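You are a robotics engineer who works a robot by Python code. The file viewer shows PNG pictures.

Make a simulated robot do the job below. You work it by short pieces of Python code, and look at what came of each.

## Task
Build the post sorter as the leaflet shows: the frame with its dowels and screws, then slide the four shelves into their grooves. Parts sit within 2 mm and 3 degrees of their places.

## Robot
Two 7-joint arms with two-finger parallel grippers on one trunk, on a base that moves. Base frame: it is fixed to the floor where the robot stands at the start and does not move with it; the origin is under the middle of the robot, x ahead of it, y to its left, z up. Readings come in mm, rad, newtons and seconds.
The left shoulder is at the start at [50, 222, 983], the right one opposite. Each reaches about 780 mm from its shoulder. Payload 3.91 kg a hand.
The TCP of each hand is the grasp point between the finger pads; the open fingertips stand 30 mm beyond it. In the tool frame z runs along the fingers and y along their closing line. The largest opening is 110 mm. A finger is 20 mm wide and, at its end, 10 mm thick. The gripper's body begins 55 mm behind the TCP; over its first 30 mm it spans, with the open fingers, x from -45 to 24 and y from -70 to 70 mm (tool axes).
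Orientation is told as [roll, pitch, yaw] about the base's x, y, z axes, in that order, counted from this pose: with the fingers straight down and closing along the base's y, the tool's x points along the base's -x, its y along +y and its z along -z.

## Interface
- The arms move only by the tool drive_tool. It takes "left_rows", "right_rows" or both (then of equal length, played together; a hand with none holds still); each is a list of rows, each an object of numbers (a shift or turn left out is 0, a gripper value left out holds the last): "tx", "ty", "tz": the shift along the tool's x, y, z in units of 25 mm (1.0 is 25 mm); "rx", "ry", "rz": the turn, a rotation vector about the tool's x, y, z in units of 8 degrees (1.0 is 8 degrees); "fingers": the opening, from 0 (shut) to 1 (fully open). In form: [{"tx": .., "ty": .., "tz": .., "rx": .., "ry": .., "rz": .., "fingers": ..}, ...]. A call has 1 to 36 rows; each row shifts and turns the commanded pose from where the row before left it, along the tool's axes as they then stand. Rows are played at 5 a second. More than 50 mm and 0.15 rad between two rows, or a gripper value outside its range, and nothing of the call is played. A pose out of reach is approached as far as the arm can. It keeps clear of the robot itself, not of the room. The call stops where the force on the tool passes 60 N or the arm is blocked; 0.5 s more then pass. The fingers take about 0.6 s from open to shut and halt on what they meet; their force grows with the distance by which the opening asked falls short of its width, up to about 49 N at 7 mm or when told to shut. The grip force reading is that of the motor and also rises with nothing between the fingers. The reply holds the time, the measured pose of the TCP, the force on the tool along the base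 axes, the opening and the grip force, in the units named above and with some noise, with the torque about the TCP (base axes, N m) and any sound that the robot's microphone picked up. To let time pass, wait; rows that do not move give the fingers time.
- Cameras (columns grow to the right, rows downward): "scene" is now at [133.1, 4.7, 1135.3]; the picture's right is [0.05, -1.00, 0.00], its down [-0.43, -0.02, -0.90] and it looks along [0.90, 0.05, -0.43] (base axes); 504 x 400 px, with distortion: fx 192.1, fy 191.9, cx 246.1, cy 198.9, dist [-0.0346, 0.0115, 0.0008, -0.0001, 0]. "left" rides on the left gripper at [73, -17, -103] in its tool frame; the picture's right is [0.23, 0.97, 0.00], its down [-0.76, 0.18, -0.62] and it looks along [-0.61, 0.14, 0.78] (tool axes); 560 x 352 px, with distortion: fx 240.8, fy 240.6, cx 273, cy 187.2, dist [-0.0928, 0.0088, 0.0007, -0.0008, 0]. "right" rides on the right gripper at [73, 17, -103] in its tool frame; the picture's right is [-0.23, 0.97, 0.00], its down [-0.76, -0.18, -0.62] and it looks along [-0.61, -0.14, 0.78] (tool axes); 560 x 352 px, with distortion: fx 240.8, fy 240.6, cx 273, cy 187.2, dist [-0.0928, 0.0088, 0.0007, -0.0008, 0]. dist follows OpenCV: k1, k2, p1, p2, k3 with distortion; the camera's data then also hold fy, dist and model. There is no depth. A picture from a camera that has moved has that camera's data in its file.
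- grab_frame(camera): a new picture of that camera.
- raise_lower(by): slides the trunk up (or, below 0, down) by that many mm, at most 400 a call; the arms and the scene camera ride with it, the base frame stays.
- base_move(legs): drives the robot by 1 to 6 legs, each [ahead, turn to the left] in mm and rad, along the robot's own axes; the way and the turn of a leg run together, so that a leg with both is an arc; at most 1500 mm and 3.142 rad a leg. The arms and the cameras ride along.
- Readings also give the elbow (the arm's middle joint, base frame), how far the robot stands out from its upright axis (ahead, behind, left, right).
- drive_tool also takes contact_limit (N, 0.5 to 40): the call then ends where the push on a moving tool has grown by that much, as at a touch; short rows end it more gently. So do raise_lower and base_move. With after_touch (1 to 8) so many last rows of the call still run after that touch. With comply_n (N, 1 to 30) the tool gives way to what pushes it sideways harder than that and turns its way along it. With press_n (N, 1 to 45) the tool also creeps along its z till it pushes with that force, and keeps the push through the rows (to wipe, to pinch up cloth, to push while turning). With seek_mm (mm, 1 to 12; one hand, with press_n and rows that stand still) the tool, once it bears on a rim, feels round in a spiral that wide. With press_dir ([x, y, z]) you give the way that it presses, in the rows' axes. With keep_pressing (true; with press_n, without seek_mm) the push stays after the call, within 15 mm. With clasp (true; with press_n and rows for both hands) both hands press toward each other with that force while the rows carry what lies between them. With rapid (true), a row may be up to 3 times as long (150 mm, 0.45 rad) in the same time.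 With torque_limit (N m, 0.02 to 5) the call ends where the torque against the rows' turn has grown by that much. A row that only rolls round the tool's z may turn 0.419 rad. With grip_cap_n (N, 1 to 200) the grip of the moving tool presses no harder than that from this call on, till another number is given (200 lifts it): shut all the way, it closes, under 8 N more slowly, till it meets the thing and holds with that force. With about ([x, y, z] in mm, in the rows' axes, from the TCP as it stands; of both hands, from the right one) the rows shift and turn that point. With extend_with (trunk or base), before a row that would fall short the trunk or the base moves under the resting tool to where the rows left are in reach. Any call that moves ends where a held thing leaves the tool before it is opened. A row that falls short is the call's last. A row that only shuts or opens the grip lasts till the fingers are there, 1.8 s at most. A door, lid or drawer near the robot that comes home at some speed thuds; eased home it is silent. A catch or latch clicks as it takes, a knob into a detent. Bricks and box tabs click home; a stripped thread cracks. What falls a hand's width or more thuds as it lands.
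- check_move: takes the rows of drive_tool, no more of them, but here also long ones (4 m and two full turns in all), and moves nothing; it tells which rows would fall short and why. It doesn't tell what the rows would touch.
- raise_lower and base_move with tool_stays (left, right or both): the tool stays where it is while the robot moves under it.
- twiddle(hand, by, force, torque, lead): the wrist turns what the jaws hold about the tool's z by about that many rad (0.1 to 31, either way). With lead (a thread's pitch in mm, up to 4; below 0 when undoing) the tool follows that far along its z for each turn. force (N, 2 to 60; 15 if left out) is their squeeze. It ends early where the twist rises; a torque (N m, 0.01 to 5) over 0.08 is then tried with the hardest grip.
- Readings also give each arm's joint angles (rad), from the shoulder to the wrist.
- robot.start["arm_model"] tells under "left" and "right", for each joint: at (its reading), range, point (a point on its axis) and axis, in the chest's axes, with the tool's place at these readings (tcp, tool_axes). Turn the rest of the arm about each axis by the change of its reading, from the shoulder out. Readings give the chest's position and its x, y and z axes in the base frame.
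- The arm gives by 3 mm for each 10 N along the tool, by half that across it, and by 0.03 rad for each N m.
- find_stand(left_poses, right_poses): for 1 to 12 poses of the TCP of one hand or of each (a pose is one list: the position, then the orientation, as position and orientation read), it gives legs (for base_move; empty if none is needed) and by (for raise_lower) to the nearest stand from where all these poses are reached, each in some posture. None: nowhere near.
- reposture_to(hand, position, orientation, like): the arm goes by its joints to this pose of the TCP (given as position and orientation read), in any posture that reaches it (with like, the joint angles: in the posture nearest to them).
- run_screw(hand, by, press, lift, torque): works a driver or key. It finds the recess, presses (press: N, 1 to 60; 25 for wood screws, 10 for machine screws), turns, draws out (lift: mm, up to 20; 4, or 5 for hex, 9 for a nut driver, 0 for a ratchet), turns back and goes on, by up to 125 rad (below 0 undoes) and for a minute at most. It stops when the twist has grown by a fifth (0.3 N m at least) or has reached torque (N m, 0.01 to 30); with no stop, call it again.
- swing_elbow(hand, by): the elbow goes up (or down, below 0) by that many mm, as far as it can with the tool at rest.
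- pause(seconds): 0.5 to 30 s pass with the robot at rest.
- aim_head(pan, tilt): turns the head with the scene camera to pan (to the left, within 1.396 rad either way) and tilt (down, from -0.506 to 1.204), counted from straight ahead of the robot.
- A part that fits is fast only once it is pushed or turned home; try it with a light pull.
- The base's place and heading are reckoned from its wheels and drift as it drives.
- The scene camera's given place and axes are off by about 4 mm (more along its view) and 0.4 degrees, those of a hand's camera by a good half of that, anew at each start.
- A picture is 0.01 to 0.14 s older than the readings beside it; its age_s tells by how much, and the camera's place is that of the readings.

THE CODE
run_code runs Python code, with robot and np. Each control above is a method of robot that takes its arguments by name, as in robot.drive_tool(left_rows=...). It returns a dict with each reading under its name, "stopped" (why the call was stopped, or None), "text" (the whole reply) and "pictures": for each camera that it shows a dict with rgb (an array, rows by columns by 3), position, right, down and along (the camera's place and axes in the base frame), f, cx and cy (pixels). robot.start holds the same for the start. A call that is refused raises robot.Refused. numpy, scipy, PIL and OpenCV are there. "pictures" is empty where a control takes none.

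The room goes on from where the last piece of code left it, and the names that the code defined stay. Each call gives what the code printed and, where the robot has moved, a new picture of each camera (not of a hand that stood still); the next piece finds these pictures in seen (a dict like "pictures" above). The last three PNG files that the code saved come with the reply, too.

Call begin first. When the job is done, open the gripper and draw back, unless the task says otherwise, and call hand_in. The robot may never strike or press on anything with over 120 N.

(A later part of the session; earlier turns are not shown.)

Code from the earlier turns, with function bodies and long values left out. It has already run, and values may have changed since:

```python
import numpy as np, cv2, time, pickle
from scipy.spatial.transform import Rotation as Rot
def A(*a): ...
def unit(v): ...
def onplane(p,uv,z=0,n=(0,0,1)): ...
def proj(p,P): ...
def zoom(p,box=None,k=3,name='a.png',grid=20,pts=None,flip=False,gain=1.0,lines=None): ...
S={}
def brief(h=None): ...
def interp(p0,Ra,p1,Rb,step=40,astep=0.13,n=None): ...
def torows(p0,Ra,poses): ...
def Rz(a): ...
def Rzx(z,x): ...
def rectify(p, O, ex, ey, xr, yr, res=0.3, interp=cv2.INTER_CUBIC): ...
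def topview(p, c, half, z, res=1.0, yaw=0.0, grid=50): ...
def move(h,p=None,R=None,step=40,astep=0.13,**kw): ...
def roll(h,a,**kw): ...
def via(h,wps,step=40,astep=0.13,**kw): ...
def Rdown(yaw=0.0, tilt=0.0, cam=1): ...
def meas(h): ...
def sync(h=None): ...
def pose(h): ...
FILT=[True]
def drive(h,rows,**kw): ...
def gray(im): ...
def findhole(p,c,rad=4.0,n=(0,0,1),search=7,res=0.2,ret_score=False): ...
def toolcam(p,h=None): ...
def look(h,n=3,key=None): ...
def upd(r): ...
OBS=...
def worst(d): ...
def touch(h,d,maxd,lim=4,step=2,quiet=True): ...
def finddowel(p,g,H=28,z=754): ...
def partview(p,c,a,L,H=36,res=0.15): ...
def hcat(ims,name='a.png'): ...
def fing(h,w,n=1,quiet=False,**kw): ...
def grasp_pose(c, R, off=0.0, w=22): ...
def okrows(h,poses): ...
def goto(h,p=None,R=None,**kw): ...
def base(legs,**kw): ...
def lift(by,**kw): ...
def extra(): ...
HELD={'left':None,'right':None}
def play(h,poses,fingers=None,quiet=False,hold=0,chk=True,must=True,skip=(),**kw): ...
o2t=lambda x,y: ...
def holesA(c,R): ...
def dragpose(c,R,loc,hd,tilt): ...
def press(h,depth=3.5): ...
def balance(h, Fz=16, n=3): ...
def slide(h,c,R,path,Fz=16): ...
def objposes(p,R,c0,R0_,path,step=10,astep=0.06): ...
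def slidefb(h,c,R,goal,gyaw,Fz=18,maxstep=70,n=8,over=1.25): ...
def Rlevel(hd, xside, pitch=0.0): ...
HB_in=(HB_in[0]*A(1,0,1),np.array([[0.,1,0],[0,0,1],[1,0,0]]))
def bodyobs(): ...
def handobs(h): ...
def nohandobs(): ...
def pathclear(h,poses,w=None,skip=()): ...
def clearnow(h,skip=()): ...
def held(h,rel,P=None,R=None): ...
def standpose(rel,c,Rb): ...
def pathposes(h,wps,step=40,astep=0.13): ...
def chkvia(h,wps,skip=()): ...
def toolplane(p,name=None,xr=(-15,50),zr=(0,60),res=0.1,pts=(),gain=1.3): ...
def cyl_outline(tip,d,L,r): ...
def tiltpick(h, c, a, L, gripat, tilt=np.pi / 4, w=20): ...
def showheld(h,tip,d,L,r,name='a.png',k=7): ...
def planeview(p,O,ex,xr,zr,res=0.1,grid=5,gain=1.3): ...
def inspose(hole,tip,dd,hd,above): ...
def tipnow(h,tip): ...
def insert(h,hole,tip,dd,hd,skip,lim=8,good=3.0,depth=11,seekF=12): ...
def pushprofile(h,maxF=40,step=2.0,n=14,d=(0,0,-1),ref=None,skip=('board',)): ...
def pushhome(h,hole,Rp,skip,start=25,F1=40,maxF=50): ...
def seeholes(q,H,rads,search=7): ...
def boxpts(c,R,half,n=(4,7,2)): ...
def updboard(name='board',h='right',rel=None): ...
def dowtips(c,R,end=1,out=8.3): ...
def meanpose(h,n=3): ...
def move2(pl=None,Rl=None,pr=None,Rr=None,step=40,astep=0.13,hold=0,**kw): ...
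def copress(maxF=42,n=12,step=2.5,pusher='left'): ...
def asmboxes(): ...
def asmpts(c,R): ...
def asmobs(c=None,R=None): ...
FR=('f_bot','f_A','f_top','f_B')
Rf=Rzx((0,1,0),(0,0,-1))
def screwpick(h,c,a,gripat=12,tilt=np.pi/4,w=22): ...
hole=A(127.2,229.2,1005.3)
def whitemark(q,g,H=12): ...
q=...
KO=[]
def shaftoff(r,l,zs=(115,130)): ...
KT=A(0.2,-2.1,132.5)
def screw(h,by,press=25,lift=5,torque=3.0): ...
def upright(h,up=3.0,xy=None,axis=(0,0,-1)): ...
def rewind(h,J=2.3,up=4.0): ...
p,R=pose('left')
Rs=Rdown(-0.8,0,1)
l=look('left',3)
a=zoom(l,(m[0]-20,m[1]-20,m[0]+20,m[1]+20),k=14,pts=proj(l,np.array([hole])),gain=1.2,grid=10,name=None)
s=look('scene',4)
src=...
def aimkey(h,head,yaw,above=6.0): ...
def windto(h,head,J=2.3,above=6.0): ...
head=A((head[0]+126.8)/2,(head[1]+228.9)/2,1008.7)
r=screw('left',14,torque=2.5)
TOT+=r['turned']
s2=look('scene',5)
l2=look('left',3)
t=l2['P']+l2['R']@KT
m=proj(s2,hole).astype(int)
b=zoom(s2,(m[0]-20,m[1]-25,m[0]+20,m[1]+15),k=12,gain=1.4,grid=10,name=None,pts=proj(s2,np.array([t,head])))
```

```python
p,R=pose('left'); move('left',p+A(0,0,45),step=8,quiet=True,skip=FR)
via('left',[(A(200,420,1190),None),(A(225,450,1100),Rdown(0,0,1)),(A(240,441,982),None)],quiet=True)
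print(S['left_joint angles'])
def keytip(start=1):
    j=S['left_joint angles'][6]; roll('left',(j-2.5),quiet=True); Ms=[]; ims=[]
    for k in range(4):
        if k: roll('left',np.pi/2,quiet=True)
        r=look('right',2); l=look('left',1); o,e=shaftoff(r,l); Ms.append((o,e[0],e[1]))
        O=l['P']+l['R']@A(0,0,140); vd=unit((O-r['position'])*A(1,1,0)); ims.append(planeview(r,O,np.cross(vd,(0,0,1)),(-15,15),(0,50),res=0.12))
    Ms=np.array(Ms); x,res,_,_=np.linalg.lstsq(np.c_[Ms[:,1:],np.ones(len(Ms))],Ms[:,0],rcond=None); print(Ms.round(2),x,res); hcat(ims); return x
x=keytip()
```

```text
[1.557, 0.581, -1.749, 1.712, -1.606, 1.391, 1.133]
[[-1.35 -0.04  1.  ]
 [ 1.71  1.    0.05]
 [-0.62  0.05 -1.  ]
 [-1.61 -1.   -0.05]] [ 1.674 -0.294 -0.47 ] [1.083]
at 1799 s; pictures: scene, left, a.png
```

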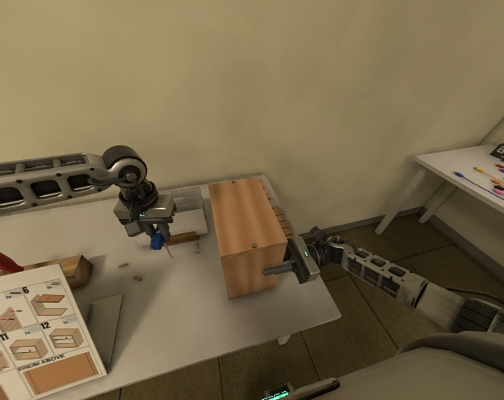

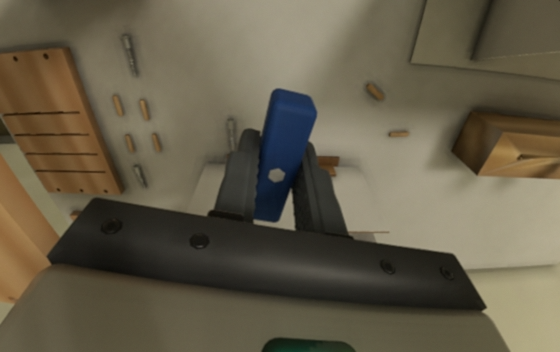

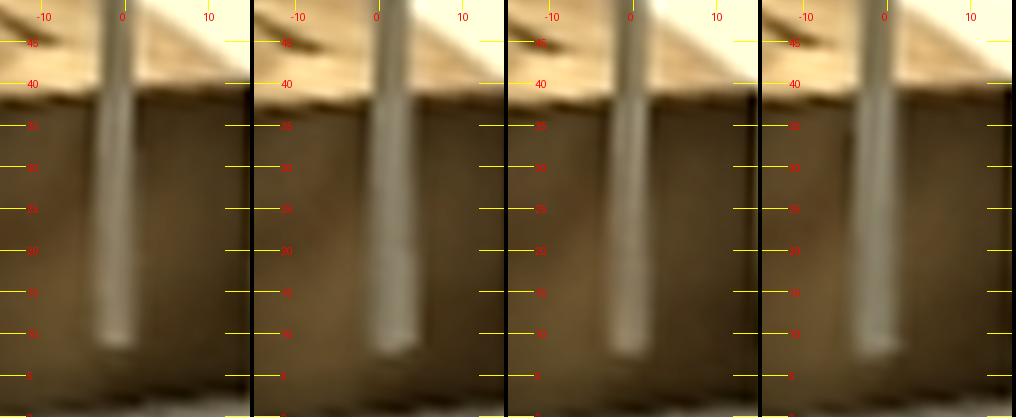

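```python
KT=A(1.8,-0.3,132.3)
src='''
def findhead(q,g,H=9):
    im=gray(rectify(q,g,(1,0,0),(0,1,0),(-H,H+.01),(-H,H+.01),0.1)); k=45; yy,xx=np.mgrid[-k:k+1,-k:k+1]*0.1; r=np.hypot(xx,yy)
    inn=(r<1.8).astype(np.float32); out=((r>2.6)&(r<4.3)).astype(np.float32); sc=cv2.filter2D(im,-1,out/out.sum()-inn/inn.sum(),borderType=cv2.BORDER_REPLICATE)
    m=int((H-5)/0.1); sc[:m]=-99; sc[-m:]=-99; sc[:,:m]=-99; sc[:,-m:]=-99
    i,j=np.unravel_index(sc.argmax(),sc.shape); X=A(g)+A(j*0.1-H,i*0.1-H,0); print('head',X.round(1),'score',round(float(sc[i,j]),1)); return X
'''
open('lib24.py','a').write(src); exec(src)
p,R=pose('left'); move('left',A(225,450,1100),quiet=True); roll('left',S['left_joint angles'][6]-1.9,quiet=True)
p,R=pose('left'); move('left',A(200,420,1195),quiet=True)
Rs=Rdown(0.5,0,1)
move('left',hole+A(-26,-14,32)-Rs@KT,Rs,quiet=True); l=look('left',3); print(S['left_joint angles'])
h1=findhead(l,A(127.2,228.7,1008.7))
m=proj(l,hole).astype(int); zoom(l,(m[0]-20,m[1]-20,m[0]+20,m[1]+20),k=14,pts=proj(l,np.array([h1])),gain=1.2,grid=10)
```

```text
[2.145, -0.068, -1.676, 1.593, -0.995, 1.431, 2.091]
head [ 127.5  228.4 1008.7] score 25.3
at 1807 s; pictures: scene, left, a.png
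```

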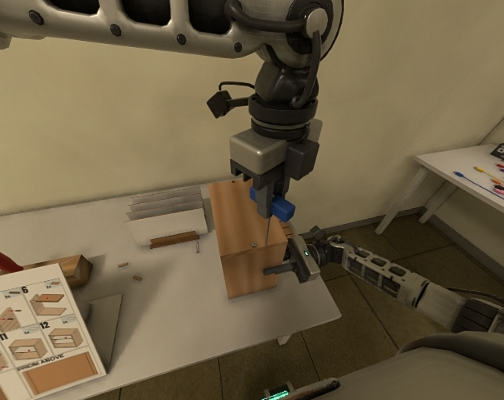

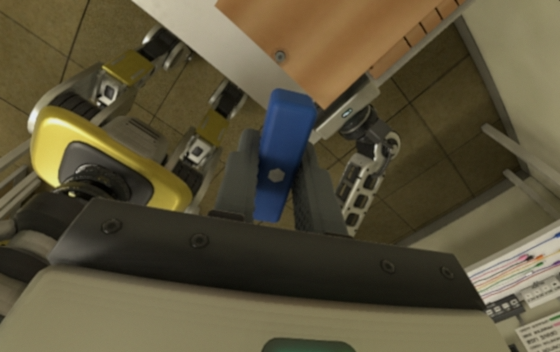

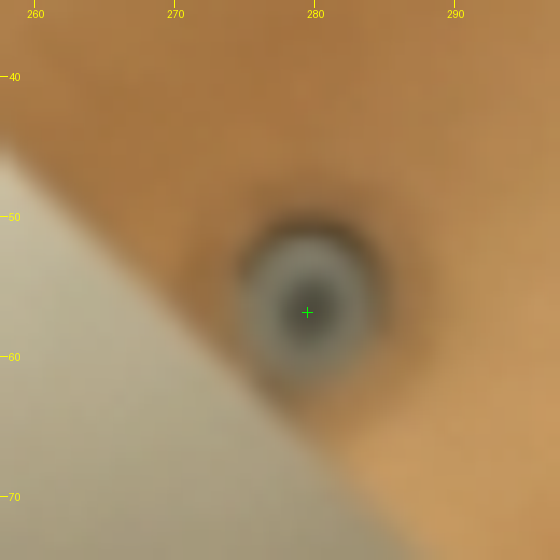

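```python
head=h1.copy()
windto('left',head,J=2.1,above=5.5)
r=screw('left',14,torque=2.5); TOT+=r['turned']; print(TOT,'head should be',1037-TOT*3/6.283)
```

```text
aim: tip [ 127.6  228.4 1011.9] head [ 127.5  228.4 1008.7] J7 2.047
stopped: None
  >> turned: 9.163
L p [ 127.4  231.1 1140. ] o [-0.016 -0.02  -0.813] F [-0.6  0.6 -1.7] T [ 0.011 -0.009  0.01 ] w 21.4 g 47.0 
R p [128.7 173.3 888.7] o [2.112 1.549 0.542] F [ 0.7 -0.  -0.2] T [ 0.402  0.393 -0.07 ] w 14.8 g 48.9 
tip [ 126.2  228.8 1007.7] J [1.745, 0.003, -1.408, 1.637, -1.388, 1.696, -2.292]
68.456 head should be 1004.3137036447557
at 1870 s; pictures: scene, right, left
```

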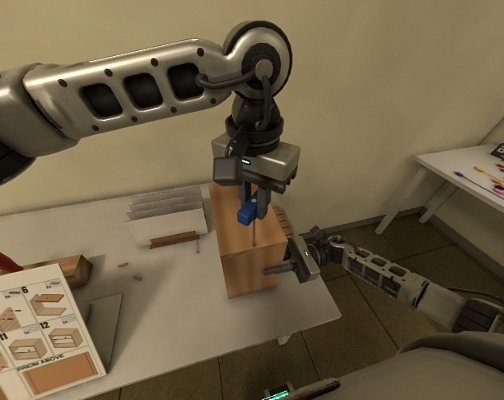

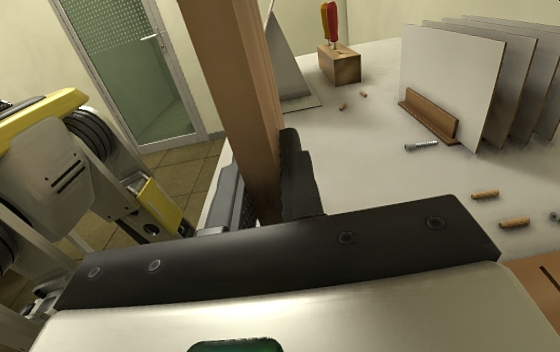

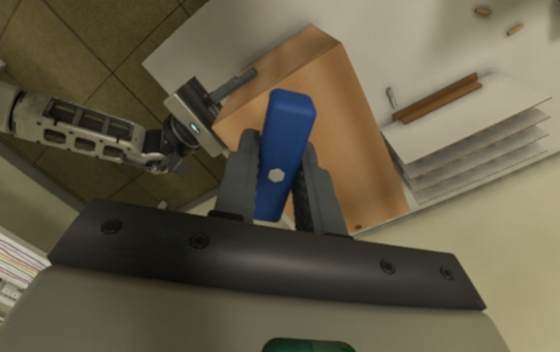

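```python
p,R=pose('left'); move('left',p+A(0,0,25),step=8,quiet=True,skip=FR)
p,R=pose('left'); Rs=Rzx((0,0,-1),R[:,0]); x=Rs[:,0]
move('left',hole-x*30+A(0,0,25)-Rs@KT,Rs,quiet=True); la=look('left',4)
h1=findhead(la,A(127.2,228.7,1005.5))
s=look('scene',5)
m=proj(la,hole).astype(int); a=zoom(la,(m[0]-15,m[1]-15,m[0]+15,m[1]+15),k=16,gain=1.2,grid=10,name=None)
m=proj(s,hole).astype(int); b=zoom(s,(m[0]-15,m[1]-18,m[0]+15,m[1]+12),k=16,gain=1.4,grid=10,name=None); hcat([a,b])
```

```text
head [ 126.5  229.4 1005.5] score 41.9
at 1874 s; pictures: scene, right, left, a.png
```

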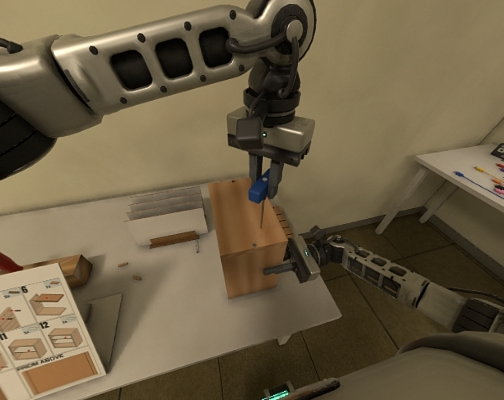

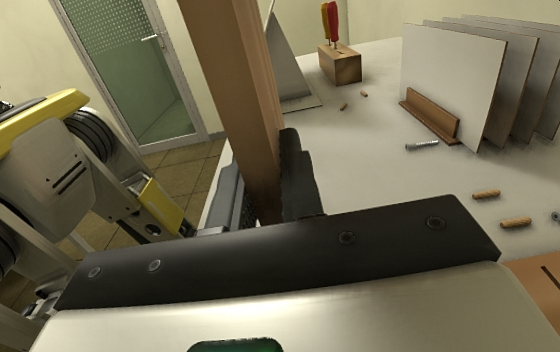

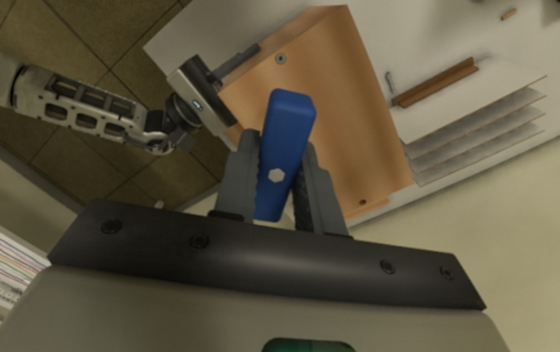

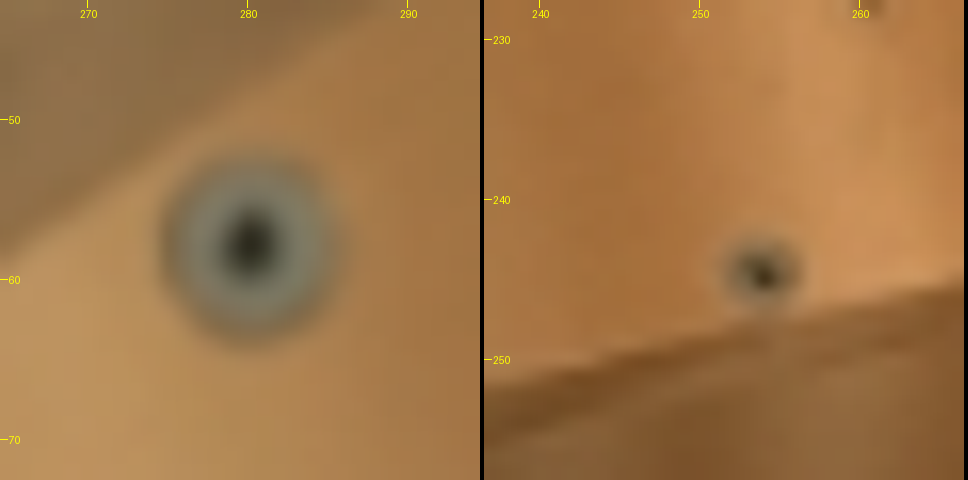

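```python
head=A(126.7,229.1,1005.3)
windto('left',head,J=0.5,above=5.5)
r=screw('left',0.3,torque=2.0); TOT+=r['turned']
```

```text
aim: tip [ 127.5  229.  1010.9] head [ 126.7  229.1 1005.3] J7 0.522
stopped: None
  >> turned: 0.209
L p [ 126.8  228.6 1131.9] o [-0.006 -0.009  1.321] F [ 0.8 -0.  -0.5] T [-0.02  -0.103  0.   ] w 21.3 g 46.6 
R p [128.5 173.7 888.7] o [2.128 1.55  0.561] F [-1.1  0.9  0.6] T [0.073 0.369 0.05 ] w 14.8 g 49.0 
tip [127.7 227.7 999.6] J [1.918, -0.014, -1.595, 1.621, -1.232, 1.536, -0.197]
at 1895 s; pictures: scene, right, left
```

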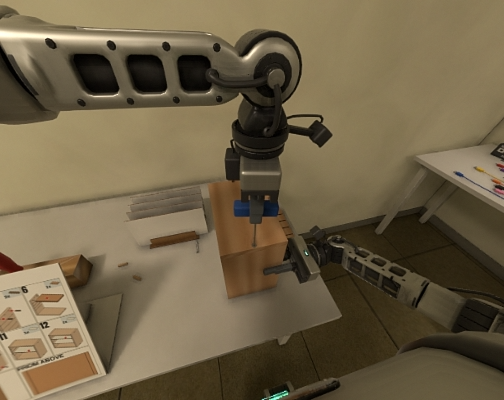

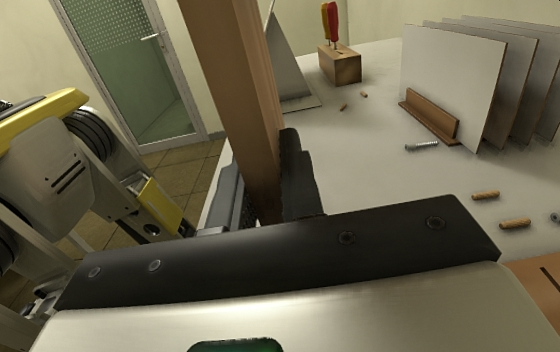

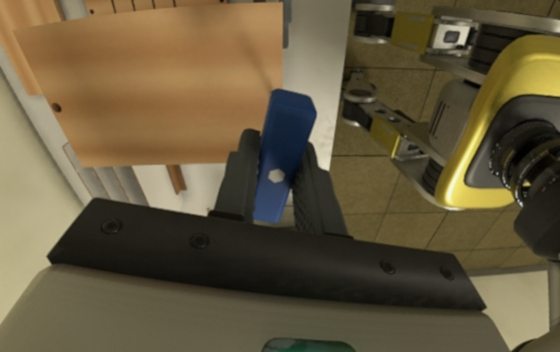

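```python
src='''
def twiststeps(h,n=8,step=0.12,maxT=1.6,push=5.0):
    FILT[0]=False
    if push: p,R=pose(h); move(h,p+R[:,2]*push,step=2.5,quiet=True,skip=FR)
    y0=None
    for i in range(n):
        p,R=pose(h); t=p+R@KT; R1=R@Rz(step); drive(h,torows(p,R,[(t-R1@KT,R1)])+[{},{}])
        P,Rm=meas(h); T=S[h+'_torque']@Rm[:,2]; o='right' if h=='left' else 'left'
        print(i,'twist %.2f'%T,'F',S[h+'_ft_force'],'J7',S[h+'_joint angles'][6],'w',S[h+'_grip_width'],'| other T',S[o+'_torque']); extra()
        if abs(T)>maxT or S['stopped']: break
    FILT[0]=True
'''
open('lib24.py','a').write(src); exec(src)
twiststeps('left',6)
```

```text
0 twist -1.13 F [ 0.7  1.1 11.2] J7 -0.248 w 21.3 | other T [ 0.097  0.332 -0.9  ]
1 twist -1.19 F [ 1.4  0.2 10.2] J7 -0.361 w 21.3 | other T [ 0.123  0.374 -0.96 ]
2 twist -1.35 F [1.1 0.5 7.6] J7 -0.482 w 21.4 | other T [ 0.07   0.399 -0.94 ]
3 twist -1.57 F [ 1.2 -0.6  7.9] J7 -0.586 w 21.4 | other T [ 0.099  0.412 -1.15 ]
4 twist -1.72 F [ 2.2 -1.1  9.8] J7 -0.698 w 21.4 | other T [ 0.07  0.5  -1.39]
at 1900 s; pictures: scene, right, left
```

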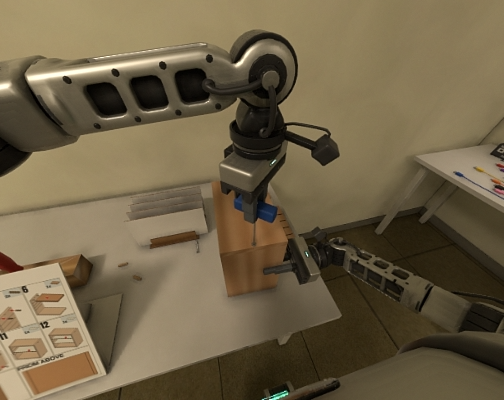

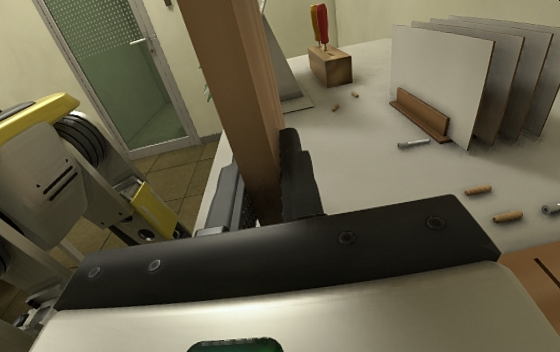

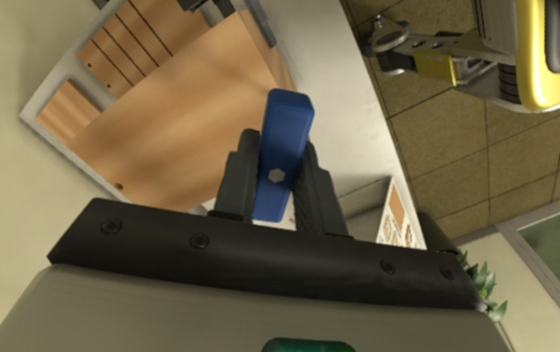

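```python
src='''
def keyout(h,up=30):
    FILT[0]=False
    for i in range(6):
        P,Rm=meas(h); T=S[h+'_torque']@Rm[:,2]
        if abs(T)<0.12: break
        p,R=pose(h); t=p+R@KT; R1=R@Rz(np.clip(T*0.07,-0.1,0.1)+np.sign(T)*0.01); drive(h,torows(p,R,[(t-R1@KT,R1)])+[{},{}]); print('  twist',round(S[h+'_torque']@Rm[:,2],2))
    p,R=pose(h); move(h,p-R[:,2]*14,step=3,skip=FR); FILT[0]=True
    p,R=pose(h); move(h,p-R[:,2]*up,step=10,skip=FR)
'''
open('lib24.py','a').write(src); exec(src)
keyout('left')
l=look('left',3); brief()
hcat([zoom(KO[0][1],(245,80,325,230),k=4,name=None),zoom(l,(245,80,325,230),k=4,name=None)])
```

```text
twist -0.28
  twist 0.07
L p [ 124.6  228.9 1141.3] o [ 0.001 -0.008  0.854] F [ 0.4  0.1 -1. ] T [0.009 0.011 0.01 ] w 21.4 g 47.8 
L p [ 124.9  231.3 1170. ] o [ 0.    -0.008  0.856] F [-0.3 -0.5 -0.5] T [-0.021  0.008 -0.03 ] w 21.4 g 47.6 
L p [ 124.9  231.2 1170.1] o [ 0.    -0.008  0.854] F [-0.9  0.2 -1. ] T [ 0.032 -0.017 -0.01 ] w 21.4 g 47.5 
R p [128.5 173.5 888.7] o [2.171 1.551 0.601] F [0.8 0.9 1.8] T [-0.272  0.405 -0.09 ] w 14.8 g 49.5
at 1904 s; pictures: scene, left, a.png
```

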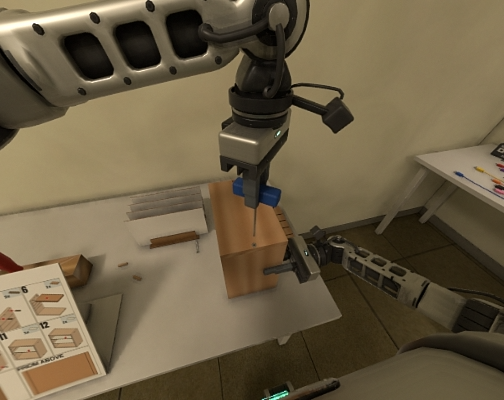

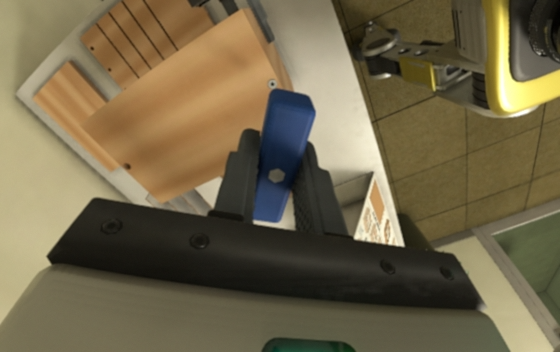

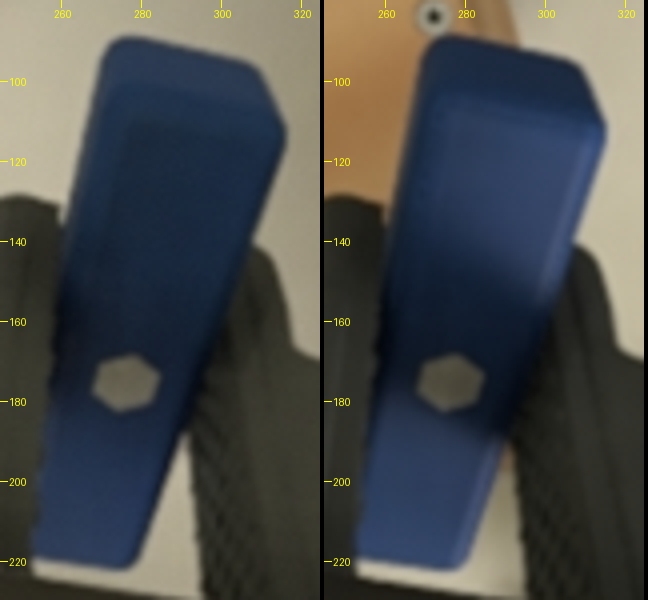

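```python
p,R=pose('left'); move('left',A(170,330,1200),quiet=True); roll('left',S['left_joint angles'][6]-1.0,quiet=True)
goto('left',A(260,560,1130),Rdown(0,0,1),quiet=True)
move('left',A(280,770,1060),Rdown(0,0,1),quiet=True)
KH=A(308.3,788,820)
move('left',KH+A(-30,0,25)-Rdown(0,0,1)@KT,quiet=True,skip=('block',)); l=look('left',4)
topview(l,KH,20,820,0.06,grid=5).save('a.png')
```

```text
at 1912 s; pictures: scene, left, a.png
```

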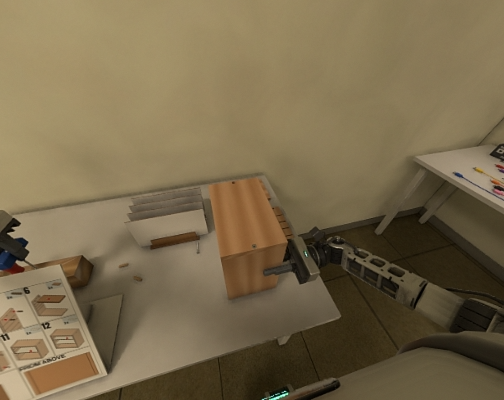

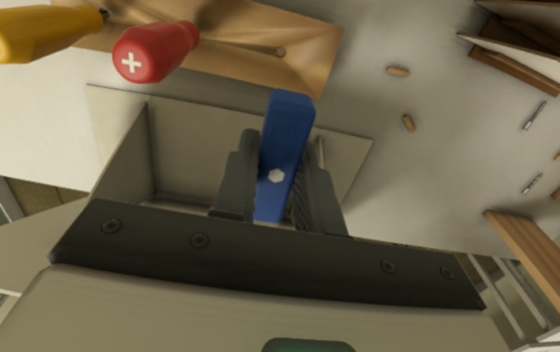

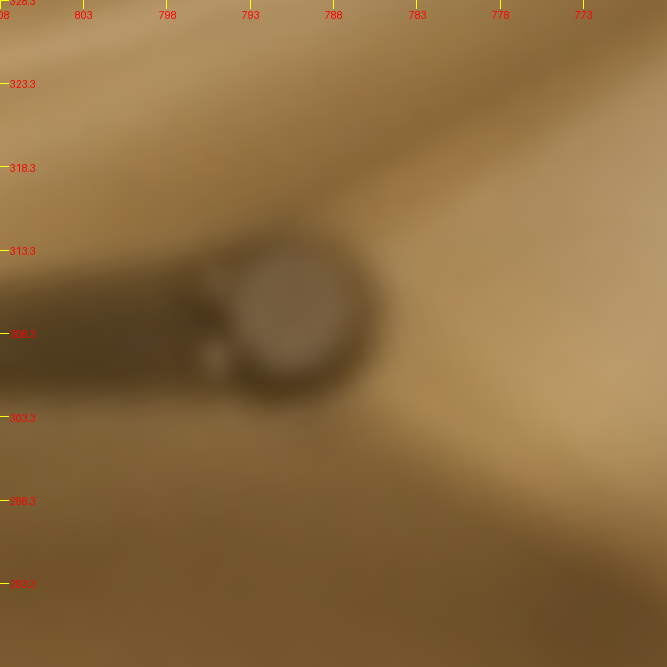

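```python
KH=A(309.0,790.3,820); Rk=Rdown(0,0,1); Rk=Rzx(unit(Rk@A(-KT[0]/120,-KT[1]/120,1)),(1,0,0))
move('left',KH+A(0,0,8)-Rk@KT,Rk,quiet=True,skip=('block',),step=10)
P,Rm=meanpose('left',2); print((P+Rm@KT).round(1))
touch('left',(0,0,-1),66,4,step=3); print(tipnow('left',KT))
```

```text
[308.4 792.8 828.3]
touch [307.6 789.6 947.4] F [-0.6 -0.2  1.8] T [-0.002  0.02  -0.01 ]
[307.548 789.635 815.087]
at 1916 s; pictures: scene, left
```

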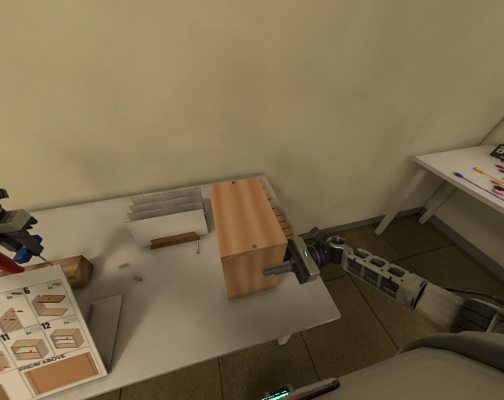

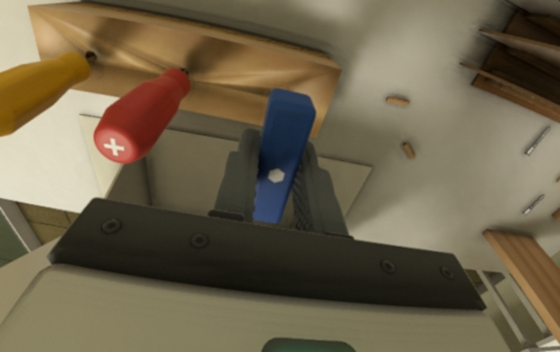

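```python
p,R=pose('left'); move('left',p+A(0,0,4),quiet=True,skip=('block',))
p,R=pose('left'); move('left',p+A(2.2,0.3,0),quiet=True,skip=('block',))
P,Rm=meanpose('left',2); print((P+Rm@KT).round(1))
touch('left',(0,0,-1),70,4,step=3); print(tipnow('left',KT))
```

```text
[308.8 791.5 818.8]
touch [309.8 789.9 886.1] F [-0.8  0.5  0.2] T [ 0.04   0.004 -0.02 ]
[309.615 790.2   753.788]
at 1924 s; pictures: scene, right, left
```

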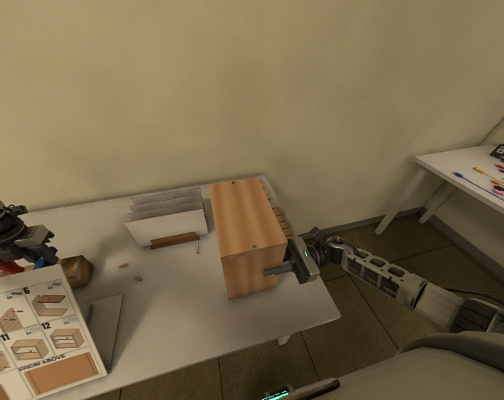

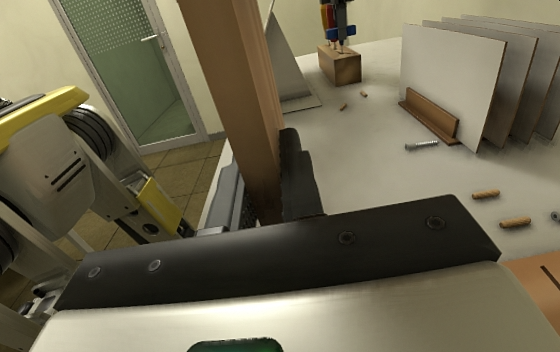

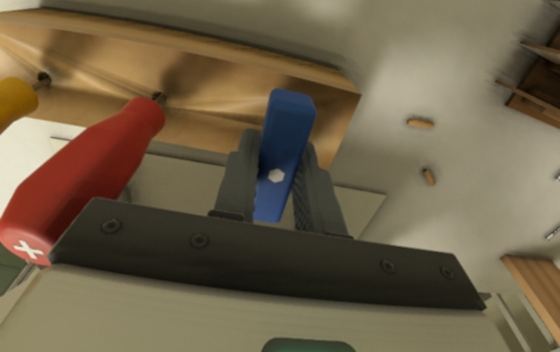

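```python
fing('left',38,2,quiet=True); HELD['left']=None
p,R=pose('left'); move('left',p+A(0,0,70),step=10,quiet=True)
OBS['T']=(A(308,789.5,850),np.eye(3),A(42,15,36))
via('left',[(A(290,740,1100),Rdown(0,0,1)),(A(225,640,1240),Rdown(0,0,1))],quiet=True)
upd(robot.aim_head(pan=0,tilt=0.75))
asmobs(); sync('right'); p,R=pose('right'); move('right',p+A(0,0,30),step=5,skip=('table',))
base([[-100,0]],tool_stays='right'); lift(-135,tool_stays='right'); brief(); print(S['right_joint angles'],S['left_joint angles'])
```

```text
tight: hand ('red', 13.7, 0) arm ('leaf', 70.4, 0)
R p [130.6 171.4 918.9] o [2.268 1.549 0.699] F [ 0.7 -0.2 -7.7] T [-0.413  0.4    0.01 ] w 14.8 g 48.7 
base [-307.657  317.315   -0.002] chest [-307.5  316.7 1231.8]
chest [-307.6  317.6 1096.5]
L p [ 127.   641.1 1109.1] o [ 0.    -0.004  3.138] F [ 0.2  0.  -0.8] T [ 0.02   0.002 -0.03 ] w 38.0 g 0.0 
R p [130.4 170.9 917.8] o [2.267 1.55  0.692] F [-0.5  0.7 -6.8] T [-0.424  0.409  0.   ] w 14.8 g 49.1 
[0.471, 0.785, -0.546, 1.564, -0.689, 1.199, -1.532] [2.164, 0.99, -1.73, 1.555, -1.243, 1.915, 0.597]
at 1939 s; pictures: scene, right, left
```

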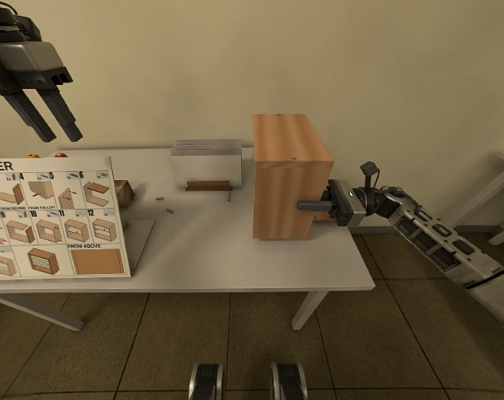

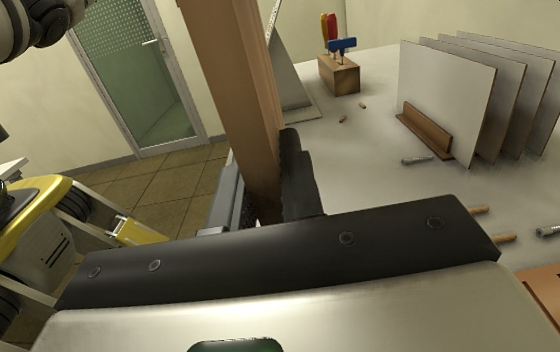

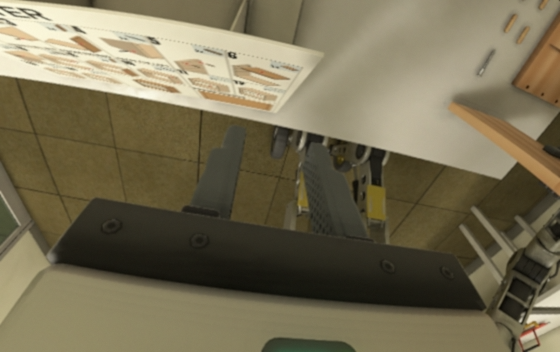

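```python
HELD['right']=asmpts(*HB_in)
Ru=Rzx((0,1,0),(0,0,1))
move('right',A(130,175,1050),Ru,step=15,quiet=True)
p,R=pose('right'); P=[(p,R@Rz(np.pi*(i+1)/30)) for i in range(30)]
play('right',P); print(S['right_joint angles'])
move('right',A(150,50,960),Rf,step=20); print(S['right_joint angles'])
asmobs(*held('right',HB_in))
```

```text
R p [ 128.6  174.5 1049.4] o [-1.133 -1.567  2.697] F [ 0.5 -0.7 -7.5] T [-0.42  -0.415  0.02 ] w 14.8 g 49.0 
[1.136, 1.103, -1.168, 1.756, -0.218, 0.962, 1.621]
R p [149.6  51.6 961.3] o [-2.595 -1.566 -2.116] F [ 0.8 -0.  -7.2] T [-0.419 -0.425  0.   ] w 14.8 g 49.0 
[1.018, 1.117, -1.223, 1.306, -0.15, 1.412, 1.354]
at 1950 s; pictures: scene, right
```

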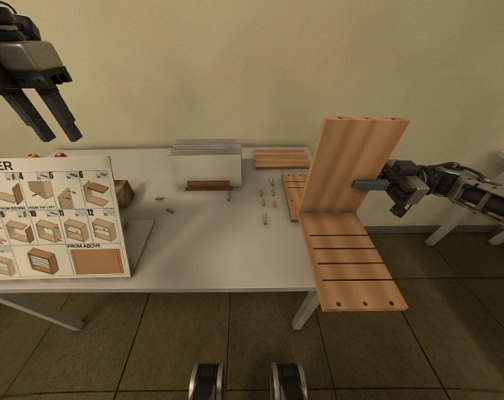

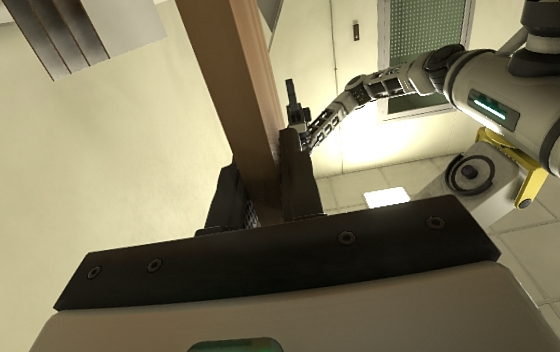

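```python
base([[90,0]]); asmobs(*held('right',HB_in)); brief()
via('left',[(A(230,520,1090),Rdown(0,0,1)),(A(255,500,950),Rdown(0,0,1))],quiet=True,fingers=30)
goto('left',A(272,560,850),Rdown(0.9,0.15,1)); print(S['left_joint angles'],S['left_elbow'])
q=look('left',3); d2=finddowel(q,(259,579)); d3=finddowel(q,(320,632))
hcat([partview(q,*d2,30),partview(q,*d3,30)])
```

```text
base [-218.348  314.843    0.002] chest [-220.2  317.4 1096.9]
L p [ 213.4  641.2 1109. ] o [ 0.    -0.004  3.14 ] F [-1.1 -0.4 -0.3] T [-0.019 -0.012 -0.01 ] w 38.0 g 0.0 
R p [237.9  52.1 961.6] o [-2.694 -1.567 -2.02 ] F [-0.3  0.4 -7.6] T [-0.429 -0.426  0.06 ] w 14.8 g 49.2 
Traceback (most recent call last):
  File "code181", line 3, in <module>
    goto('left',A(272,560,850),Rdown(0.9,0.15,1)); print(S['left_joint angles'],S['left_elbow'])
    ~~~~^^^^^^^^^^^^^^^^^^^^^^^^^^^^^^^^^^^^^^^^^
Halt: clearance hand ('leaf', 53.3, 3) arm ('leaf', 7.7, 7)
at 1954 s; pictures: scene, right, left
```

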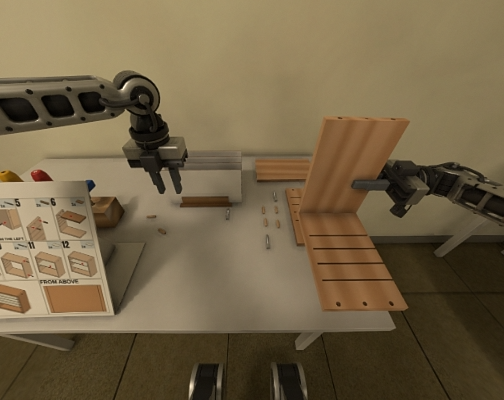

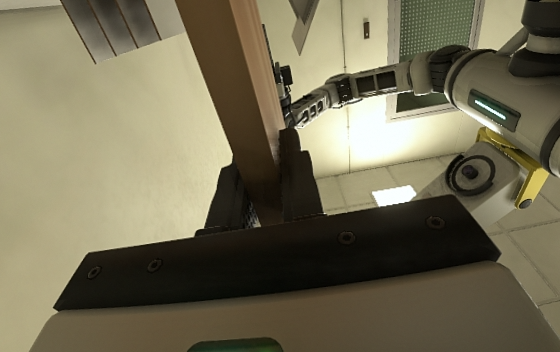

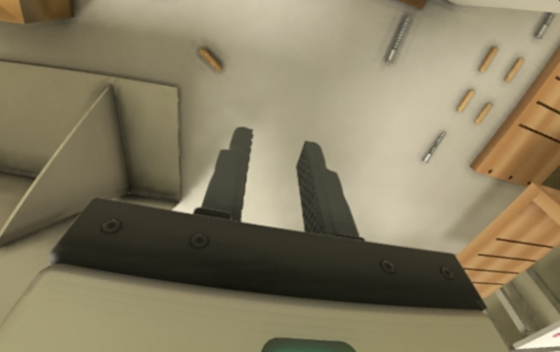

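```python
lift(130,tool_stays='right'); asmobs(*held('right',HB_in)); brief(); print(S['left_joint angles'],S['left_elbow'])
for nm,(c,a) in dict(D2=(A(259,579,754),0.87),D3=(A(320,632,754),1.64)).items():
    for tilt in(0,0.25,0.5):
        R=Rdown(a,tilt,1); p=grasp_pose(c,R); P=pathposes('left',[(p+A(0,-30,150),R),(p,R)])
        print(nm,tilt,pathclear('left',P,w=24,skip=('table',)),okrows('left',P[:36])[1][:80])
```

```text
chest [-219.7  316.7 1224.5]
L p [ 254.2  503.2 1079.2] o [-0.001  0.002 -3.14 ] F [ 0.   0.  -0.1] T [-0.022  0.018  0.01 ] w 30.3 g 0.0 
R p [238.5  51.  960.6] o [-2.7   -1.566 -2.01 ] F [-0.1 -0.2 -7.1] T [-0.43  -0.416 -0.01 ] w 14.8 g 48.8 
[1.868, 0.705, -1.836, 1.649, -1.354, 1.487, 0.908] [  60.  717. 1287.]
D2 0 (('leaf', 37.3, 7), ('leaf', -23.4, 10)) every row is in reach
D2 0.25 (('leaf', 35.7, 7), ('leaf', -19.9, 10)) every row is in reach
D2 0.5 (('leaf', 44.7, 6), ('leaf', 4.2, 11)) every row is in reach
D3 0 (('shelves', 19.7, 14), ('leaf', -6.5, 16)) every row is in reach
D3 0.25 (('shelves', 2.4, 16), ('leaf', -2.6, 16)) every row is in reach
D3 0.5 (('shelves', 0.6, 17), ('leaf', 5.1, 17)) every row is in reach
at 1957 s; pictures: scene, left
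```

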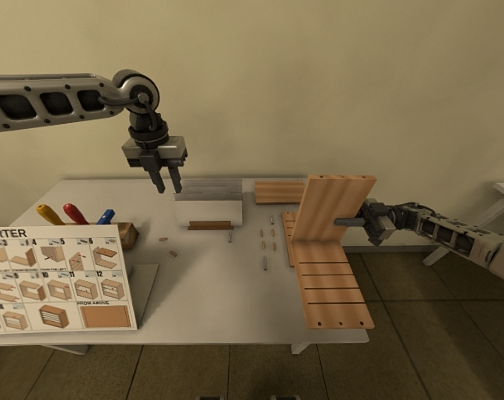

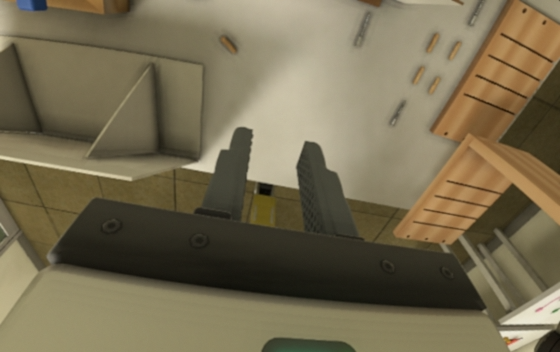

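```python
for nm,c,a in (('D2',A(259,579,754),0.87),('D3',A(320,632,754),1.64),('D3',A(320,632,754),1.45),('D3',A(320,632,754),1.3)):
    for tilt in(0.65,0.785,0.9):
        R=Rdown(a,tilt,1); p=grasp_pose(c,R); P=pathposes('left',[(A(240,480,950),R),(p+A(0,-10,80),R),(p,R)])
        print(nm,a,tilt,pathclear('left',P,w=24,skip=('table',)),okrows('left',P[:36])[1][:80])
```

```text
D2 0.87 0.65 (('leaf', 45.8, 13), ('leaf', 18.9, 15)) every row is in reach
D2 0.87 0.785 (('leaf', 47.3, 12), ('leaf', 27.5, 15)) every row is in reach
D2 0.87 0.9 (('leaf', 51.4, 13), ('leaf', 34.8, 16)) every row is in reach
D3 1.64 0.65 (('shelves', -0.4, 20), ('leaf', 24.1, 21)) every row is in reach
D3 1.64 0.785 (('shelves', -1.1, 19), ('shelves', 21.4, 21)) left hand would fall short: row 22 (row 22: joint 4 at its end (1 is at the shou
D3 1.64 0.9 (('shelves', -1.7, 19), ('shelves', 22.5, 20)) left hand would fall short: row 22 (row 22: joint 4 at its end (1 is at the shou
D3 1.45 0.65 (('shelves', 10.8, 19), ('leaf', 12.5, 20)) every row is in reach
D3 1.45 0.785 (('shelves', 10.7, 18), ('leaf', 26.0, 20)) every row is in reach
D3 1.45 0.9 (('rack', 7.7, 20), ('leaf', 39.8, 19)) every row is in reach
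D3 1.3 0.65 (('shelves', 14.9, 16), ('leaf', 2.6, 18)) every row is in reach
D3 1.3 0.785 (('shelves', 17.6, 17), ('leaf', 15.8, 19)) every row is in reach
D3 1.3 0.9 (('rack', 13.7, 19), ('leaf', 27.9, 19)) every row is in reach
at 1957 s; pictures: scene
```

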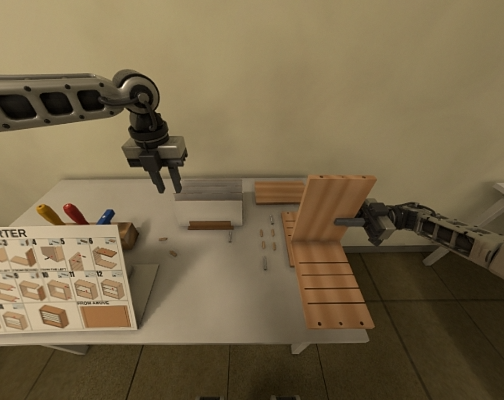

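```python
R3=Rdown(1.38,0.8,1); p3=grasp_pose(A(320,632,754),R3)
goto('left',A(270,520,930),R3,quiet=True,fingers=26); print(S['left_joint angles'],S['left_elbow'],clearnow('left'))
r=upd(robot.swing_elbow(hand='left',by=80.)); extra(); sync('left'); print(S['left_joint angles'],S['left_elbow'],clearnow('left'))
move('left',p3+A(-15,-25,70),R3); print(S['left_elbow'],clearnow('left'))
q=look('left',3); d3=finddowel(q,(320,632)); hcat([partview(q,*d3,30)])
```

```text
left hand ('shelves', 88.4) arm ('leaf', 128.2) elbow [ 124.  591. 1227.] [1.63, 0.23, -2.22, 1.433, -1.845, 1.642, 2.637]
[1.63, 0.23, -2.22, 1.433, -1.845, 1.642, 2.637] [ 124.  591. 1227.] None
  >> left hand out of reach, approached as far as the arm can: row 1
left hand ('shelves', 87.9) arm ('leaf', 161.5) elbow [ 123.  543. 1271.] [1.792, 0.063, -2.52, 1.431, -1.576, 1.401, 2.667]
[1.792, 0.063, -2.52, 1.431, -1.576, 1.401, 2.667] [ 123.  543. 1271.] None
L p [302.2 593.3 846.7] o [ 0.     0.794 -1.758] F [ 0.1 -0.2 -0.4] T [ 0.052 -0.015  0.03 ] w 26.3 g 0.1 
left hand ('shelves', 29.9) arm ('leaf', 48.7) elbow [ 115.  610. 1170.] [1.424, 0.284, -2.267, 1.136, -1.983, 1.422, 2.487]
[ 115.  610. 1170.] None
dowel [317.9 633.1 754. ] hd -1.483 size [ 8.  29.6]
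at 1963 s; pictures: scene, left, a.png
```

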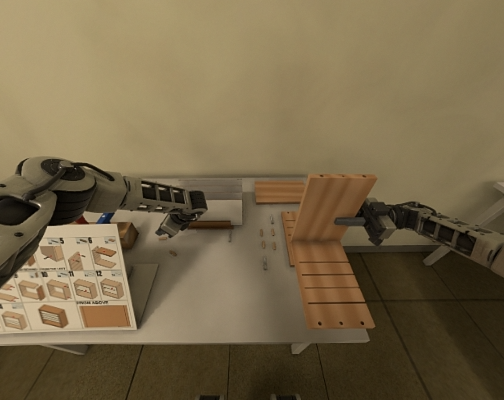

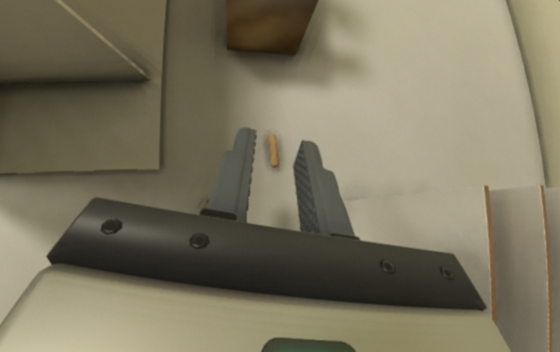

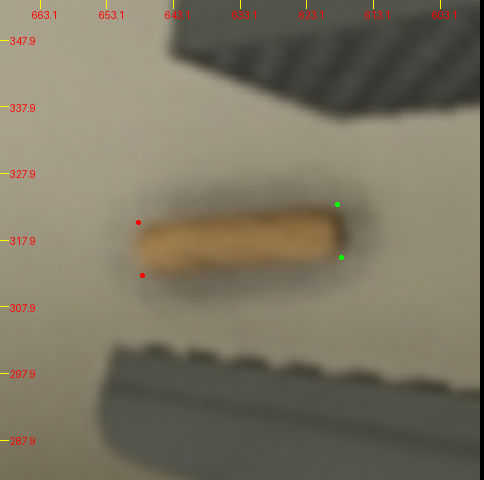

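```python
R3=Rdown(1.43,0.8,1); p3=grasp_pose(d3[0],R3)
move('left',p3+A(0,0,30),R3,quiet=True,step=15,skip=('table',)); clearnow('left')
move('left',p3+A(0,0,6),R3,quiet=True,step=10,skip=('table',)); clearnow('left')
touch('left',(0,0,-1),11,3)
fing('left',0,2,grip_cap_n=20)
p,R=pose('left'); move('left',p+A(-8,-10,50),step=10,skip=('table',),quiet=True); move('left',A(280,540,900),quiet=True)
q=look('left',2); zoom(q,(220,90,340,190),k=6)
```

```text
tight: hand ('shelves', 14.3, 3) arm ('leaf', 25.9, 3)
left hand ('shelves', 16.9) arm ('leaf', 20.7) elbow [ 108.  598. 1126.] [1.278, 0.257, -2.194, 0.887, -2.035, 1.367, 2.391]
  tight: hand ('shelves', 14.3, 2) arm ('leaf', 17.6, 1)
left hand ('shelves', 14.0) arm ('leaf', 17.1) elbow [ 101.  582. 1106.] [1.206, 0.206, -2.192, 0.756, -2.037, 1.319, 2.36]
touch [316.6 619.2 778.7] F [-0.5 -0.3  1.9] T [ 0.011 -0.009  0.03 ]
L p [316.4 619.2 778.7] o [-0.004  0.804 -1.716] F [-0.9  0.1  3.2] T [ 0.021 -0.008 -0.01 ] w 6.3 g 42.1 
  tight: hand ('shelves', 14.5, 0) arm ('leaf', 18.4, 0)
at 1973 s; pictures: scene, left, a.png
```

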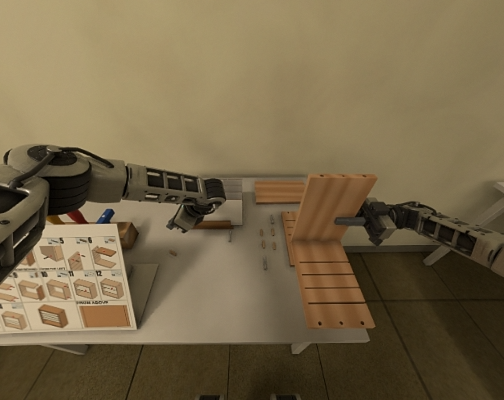

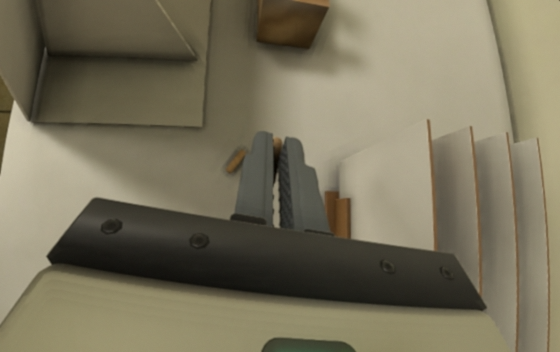

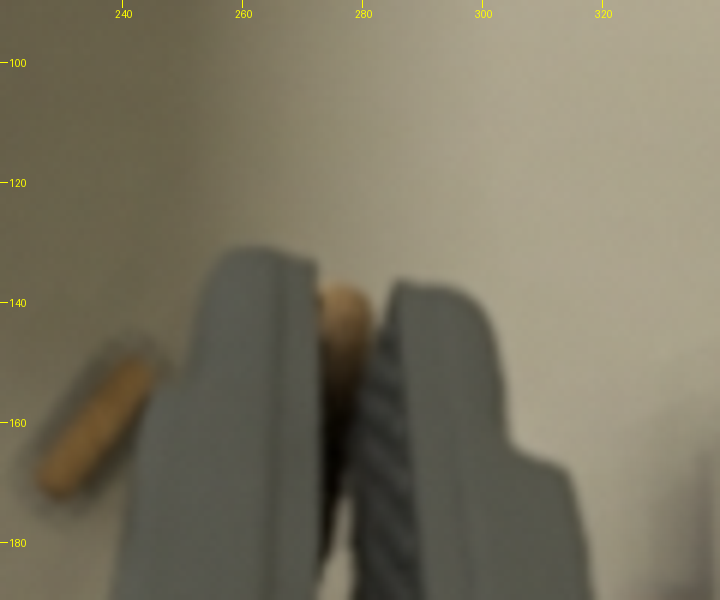

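```python
Rq=Rdown(0,0.8,1)
goto('left',A(190,380,880),Rq,quiet=True)
p=grasp_pose(A(165,320,754),Rq)
move('left',p+A(0,0,30),Rq,quiet=True,skip=('table',)); move('left',p+A(0,0,6),Rq,quiet=True,step=10,skip=('table',))
touch('left',(0,0,-1),11,3); fing('left',22,3,quiet=True,grip_cap_n=200)
p,R=pose('left'); move('left',p+A(0,0,12),step=4,quiet=True,skip=('table',)); move('left',p+A(-10,0,70),quiet=True,skip=('table',))
q=look('left',2); dP=finddowel(q,(165,320))
R2=Rdown(0.87,np.pi/4,1)
goto('left',A(215,500,880),R2,quiet=True); clearnow('left')
move('left',A(235,552,840),R2,quiet=True); clearnow('left')
q=look('left',3); d2=finddowel(q,(259,579)); hcat([partview(q,*d2,30)])
```

```text
touch [149.4 320.1 778.5] F [-0.9 -0.4  1.2] T [ 0.01   0.001 -0.01 ]
dowel [163.2 319.7 754. ] hd -0.023 size [ 8.  29.4]
left hand ('leaf', 86.1) arm ('leaf', 86.5) elbow [ 106.  636. 1180.] [1.442, 0.384, -2.164, 1.815, -2.358, 1.634, 2.569]
left hand ('leaf', 45.8) arm ('leaf', 51.0) elbow [  99.  662. 1168.] [1.393, 0.469, -2.248, 1.712, -2.473, 1.47, 2.536]
dowel [257.9 579.2 754. ] hd 0.993 size [ 8.2 29.5]
at 1987 s; pictures: scene, left, a.png
```

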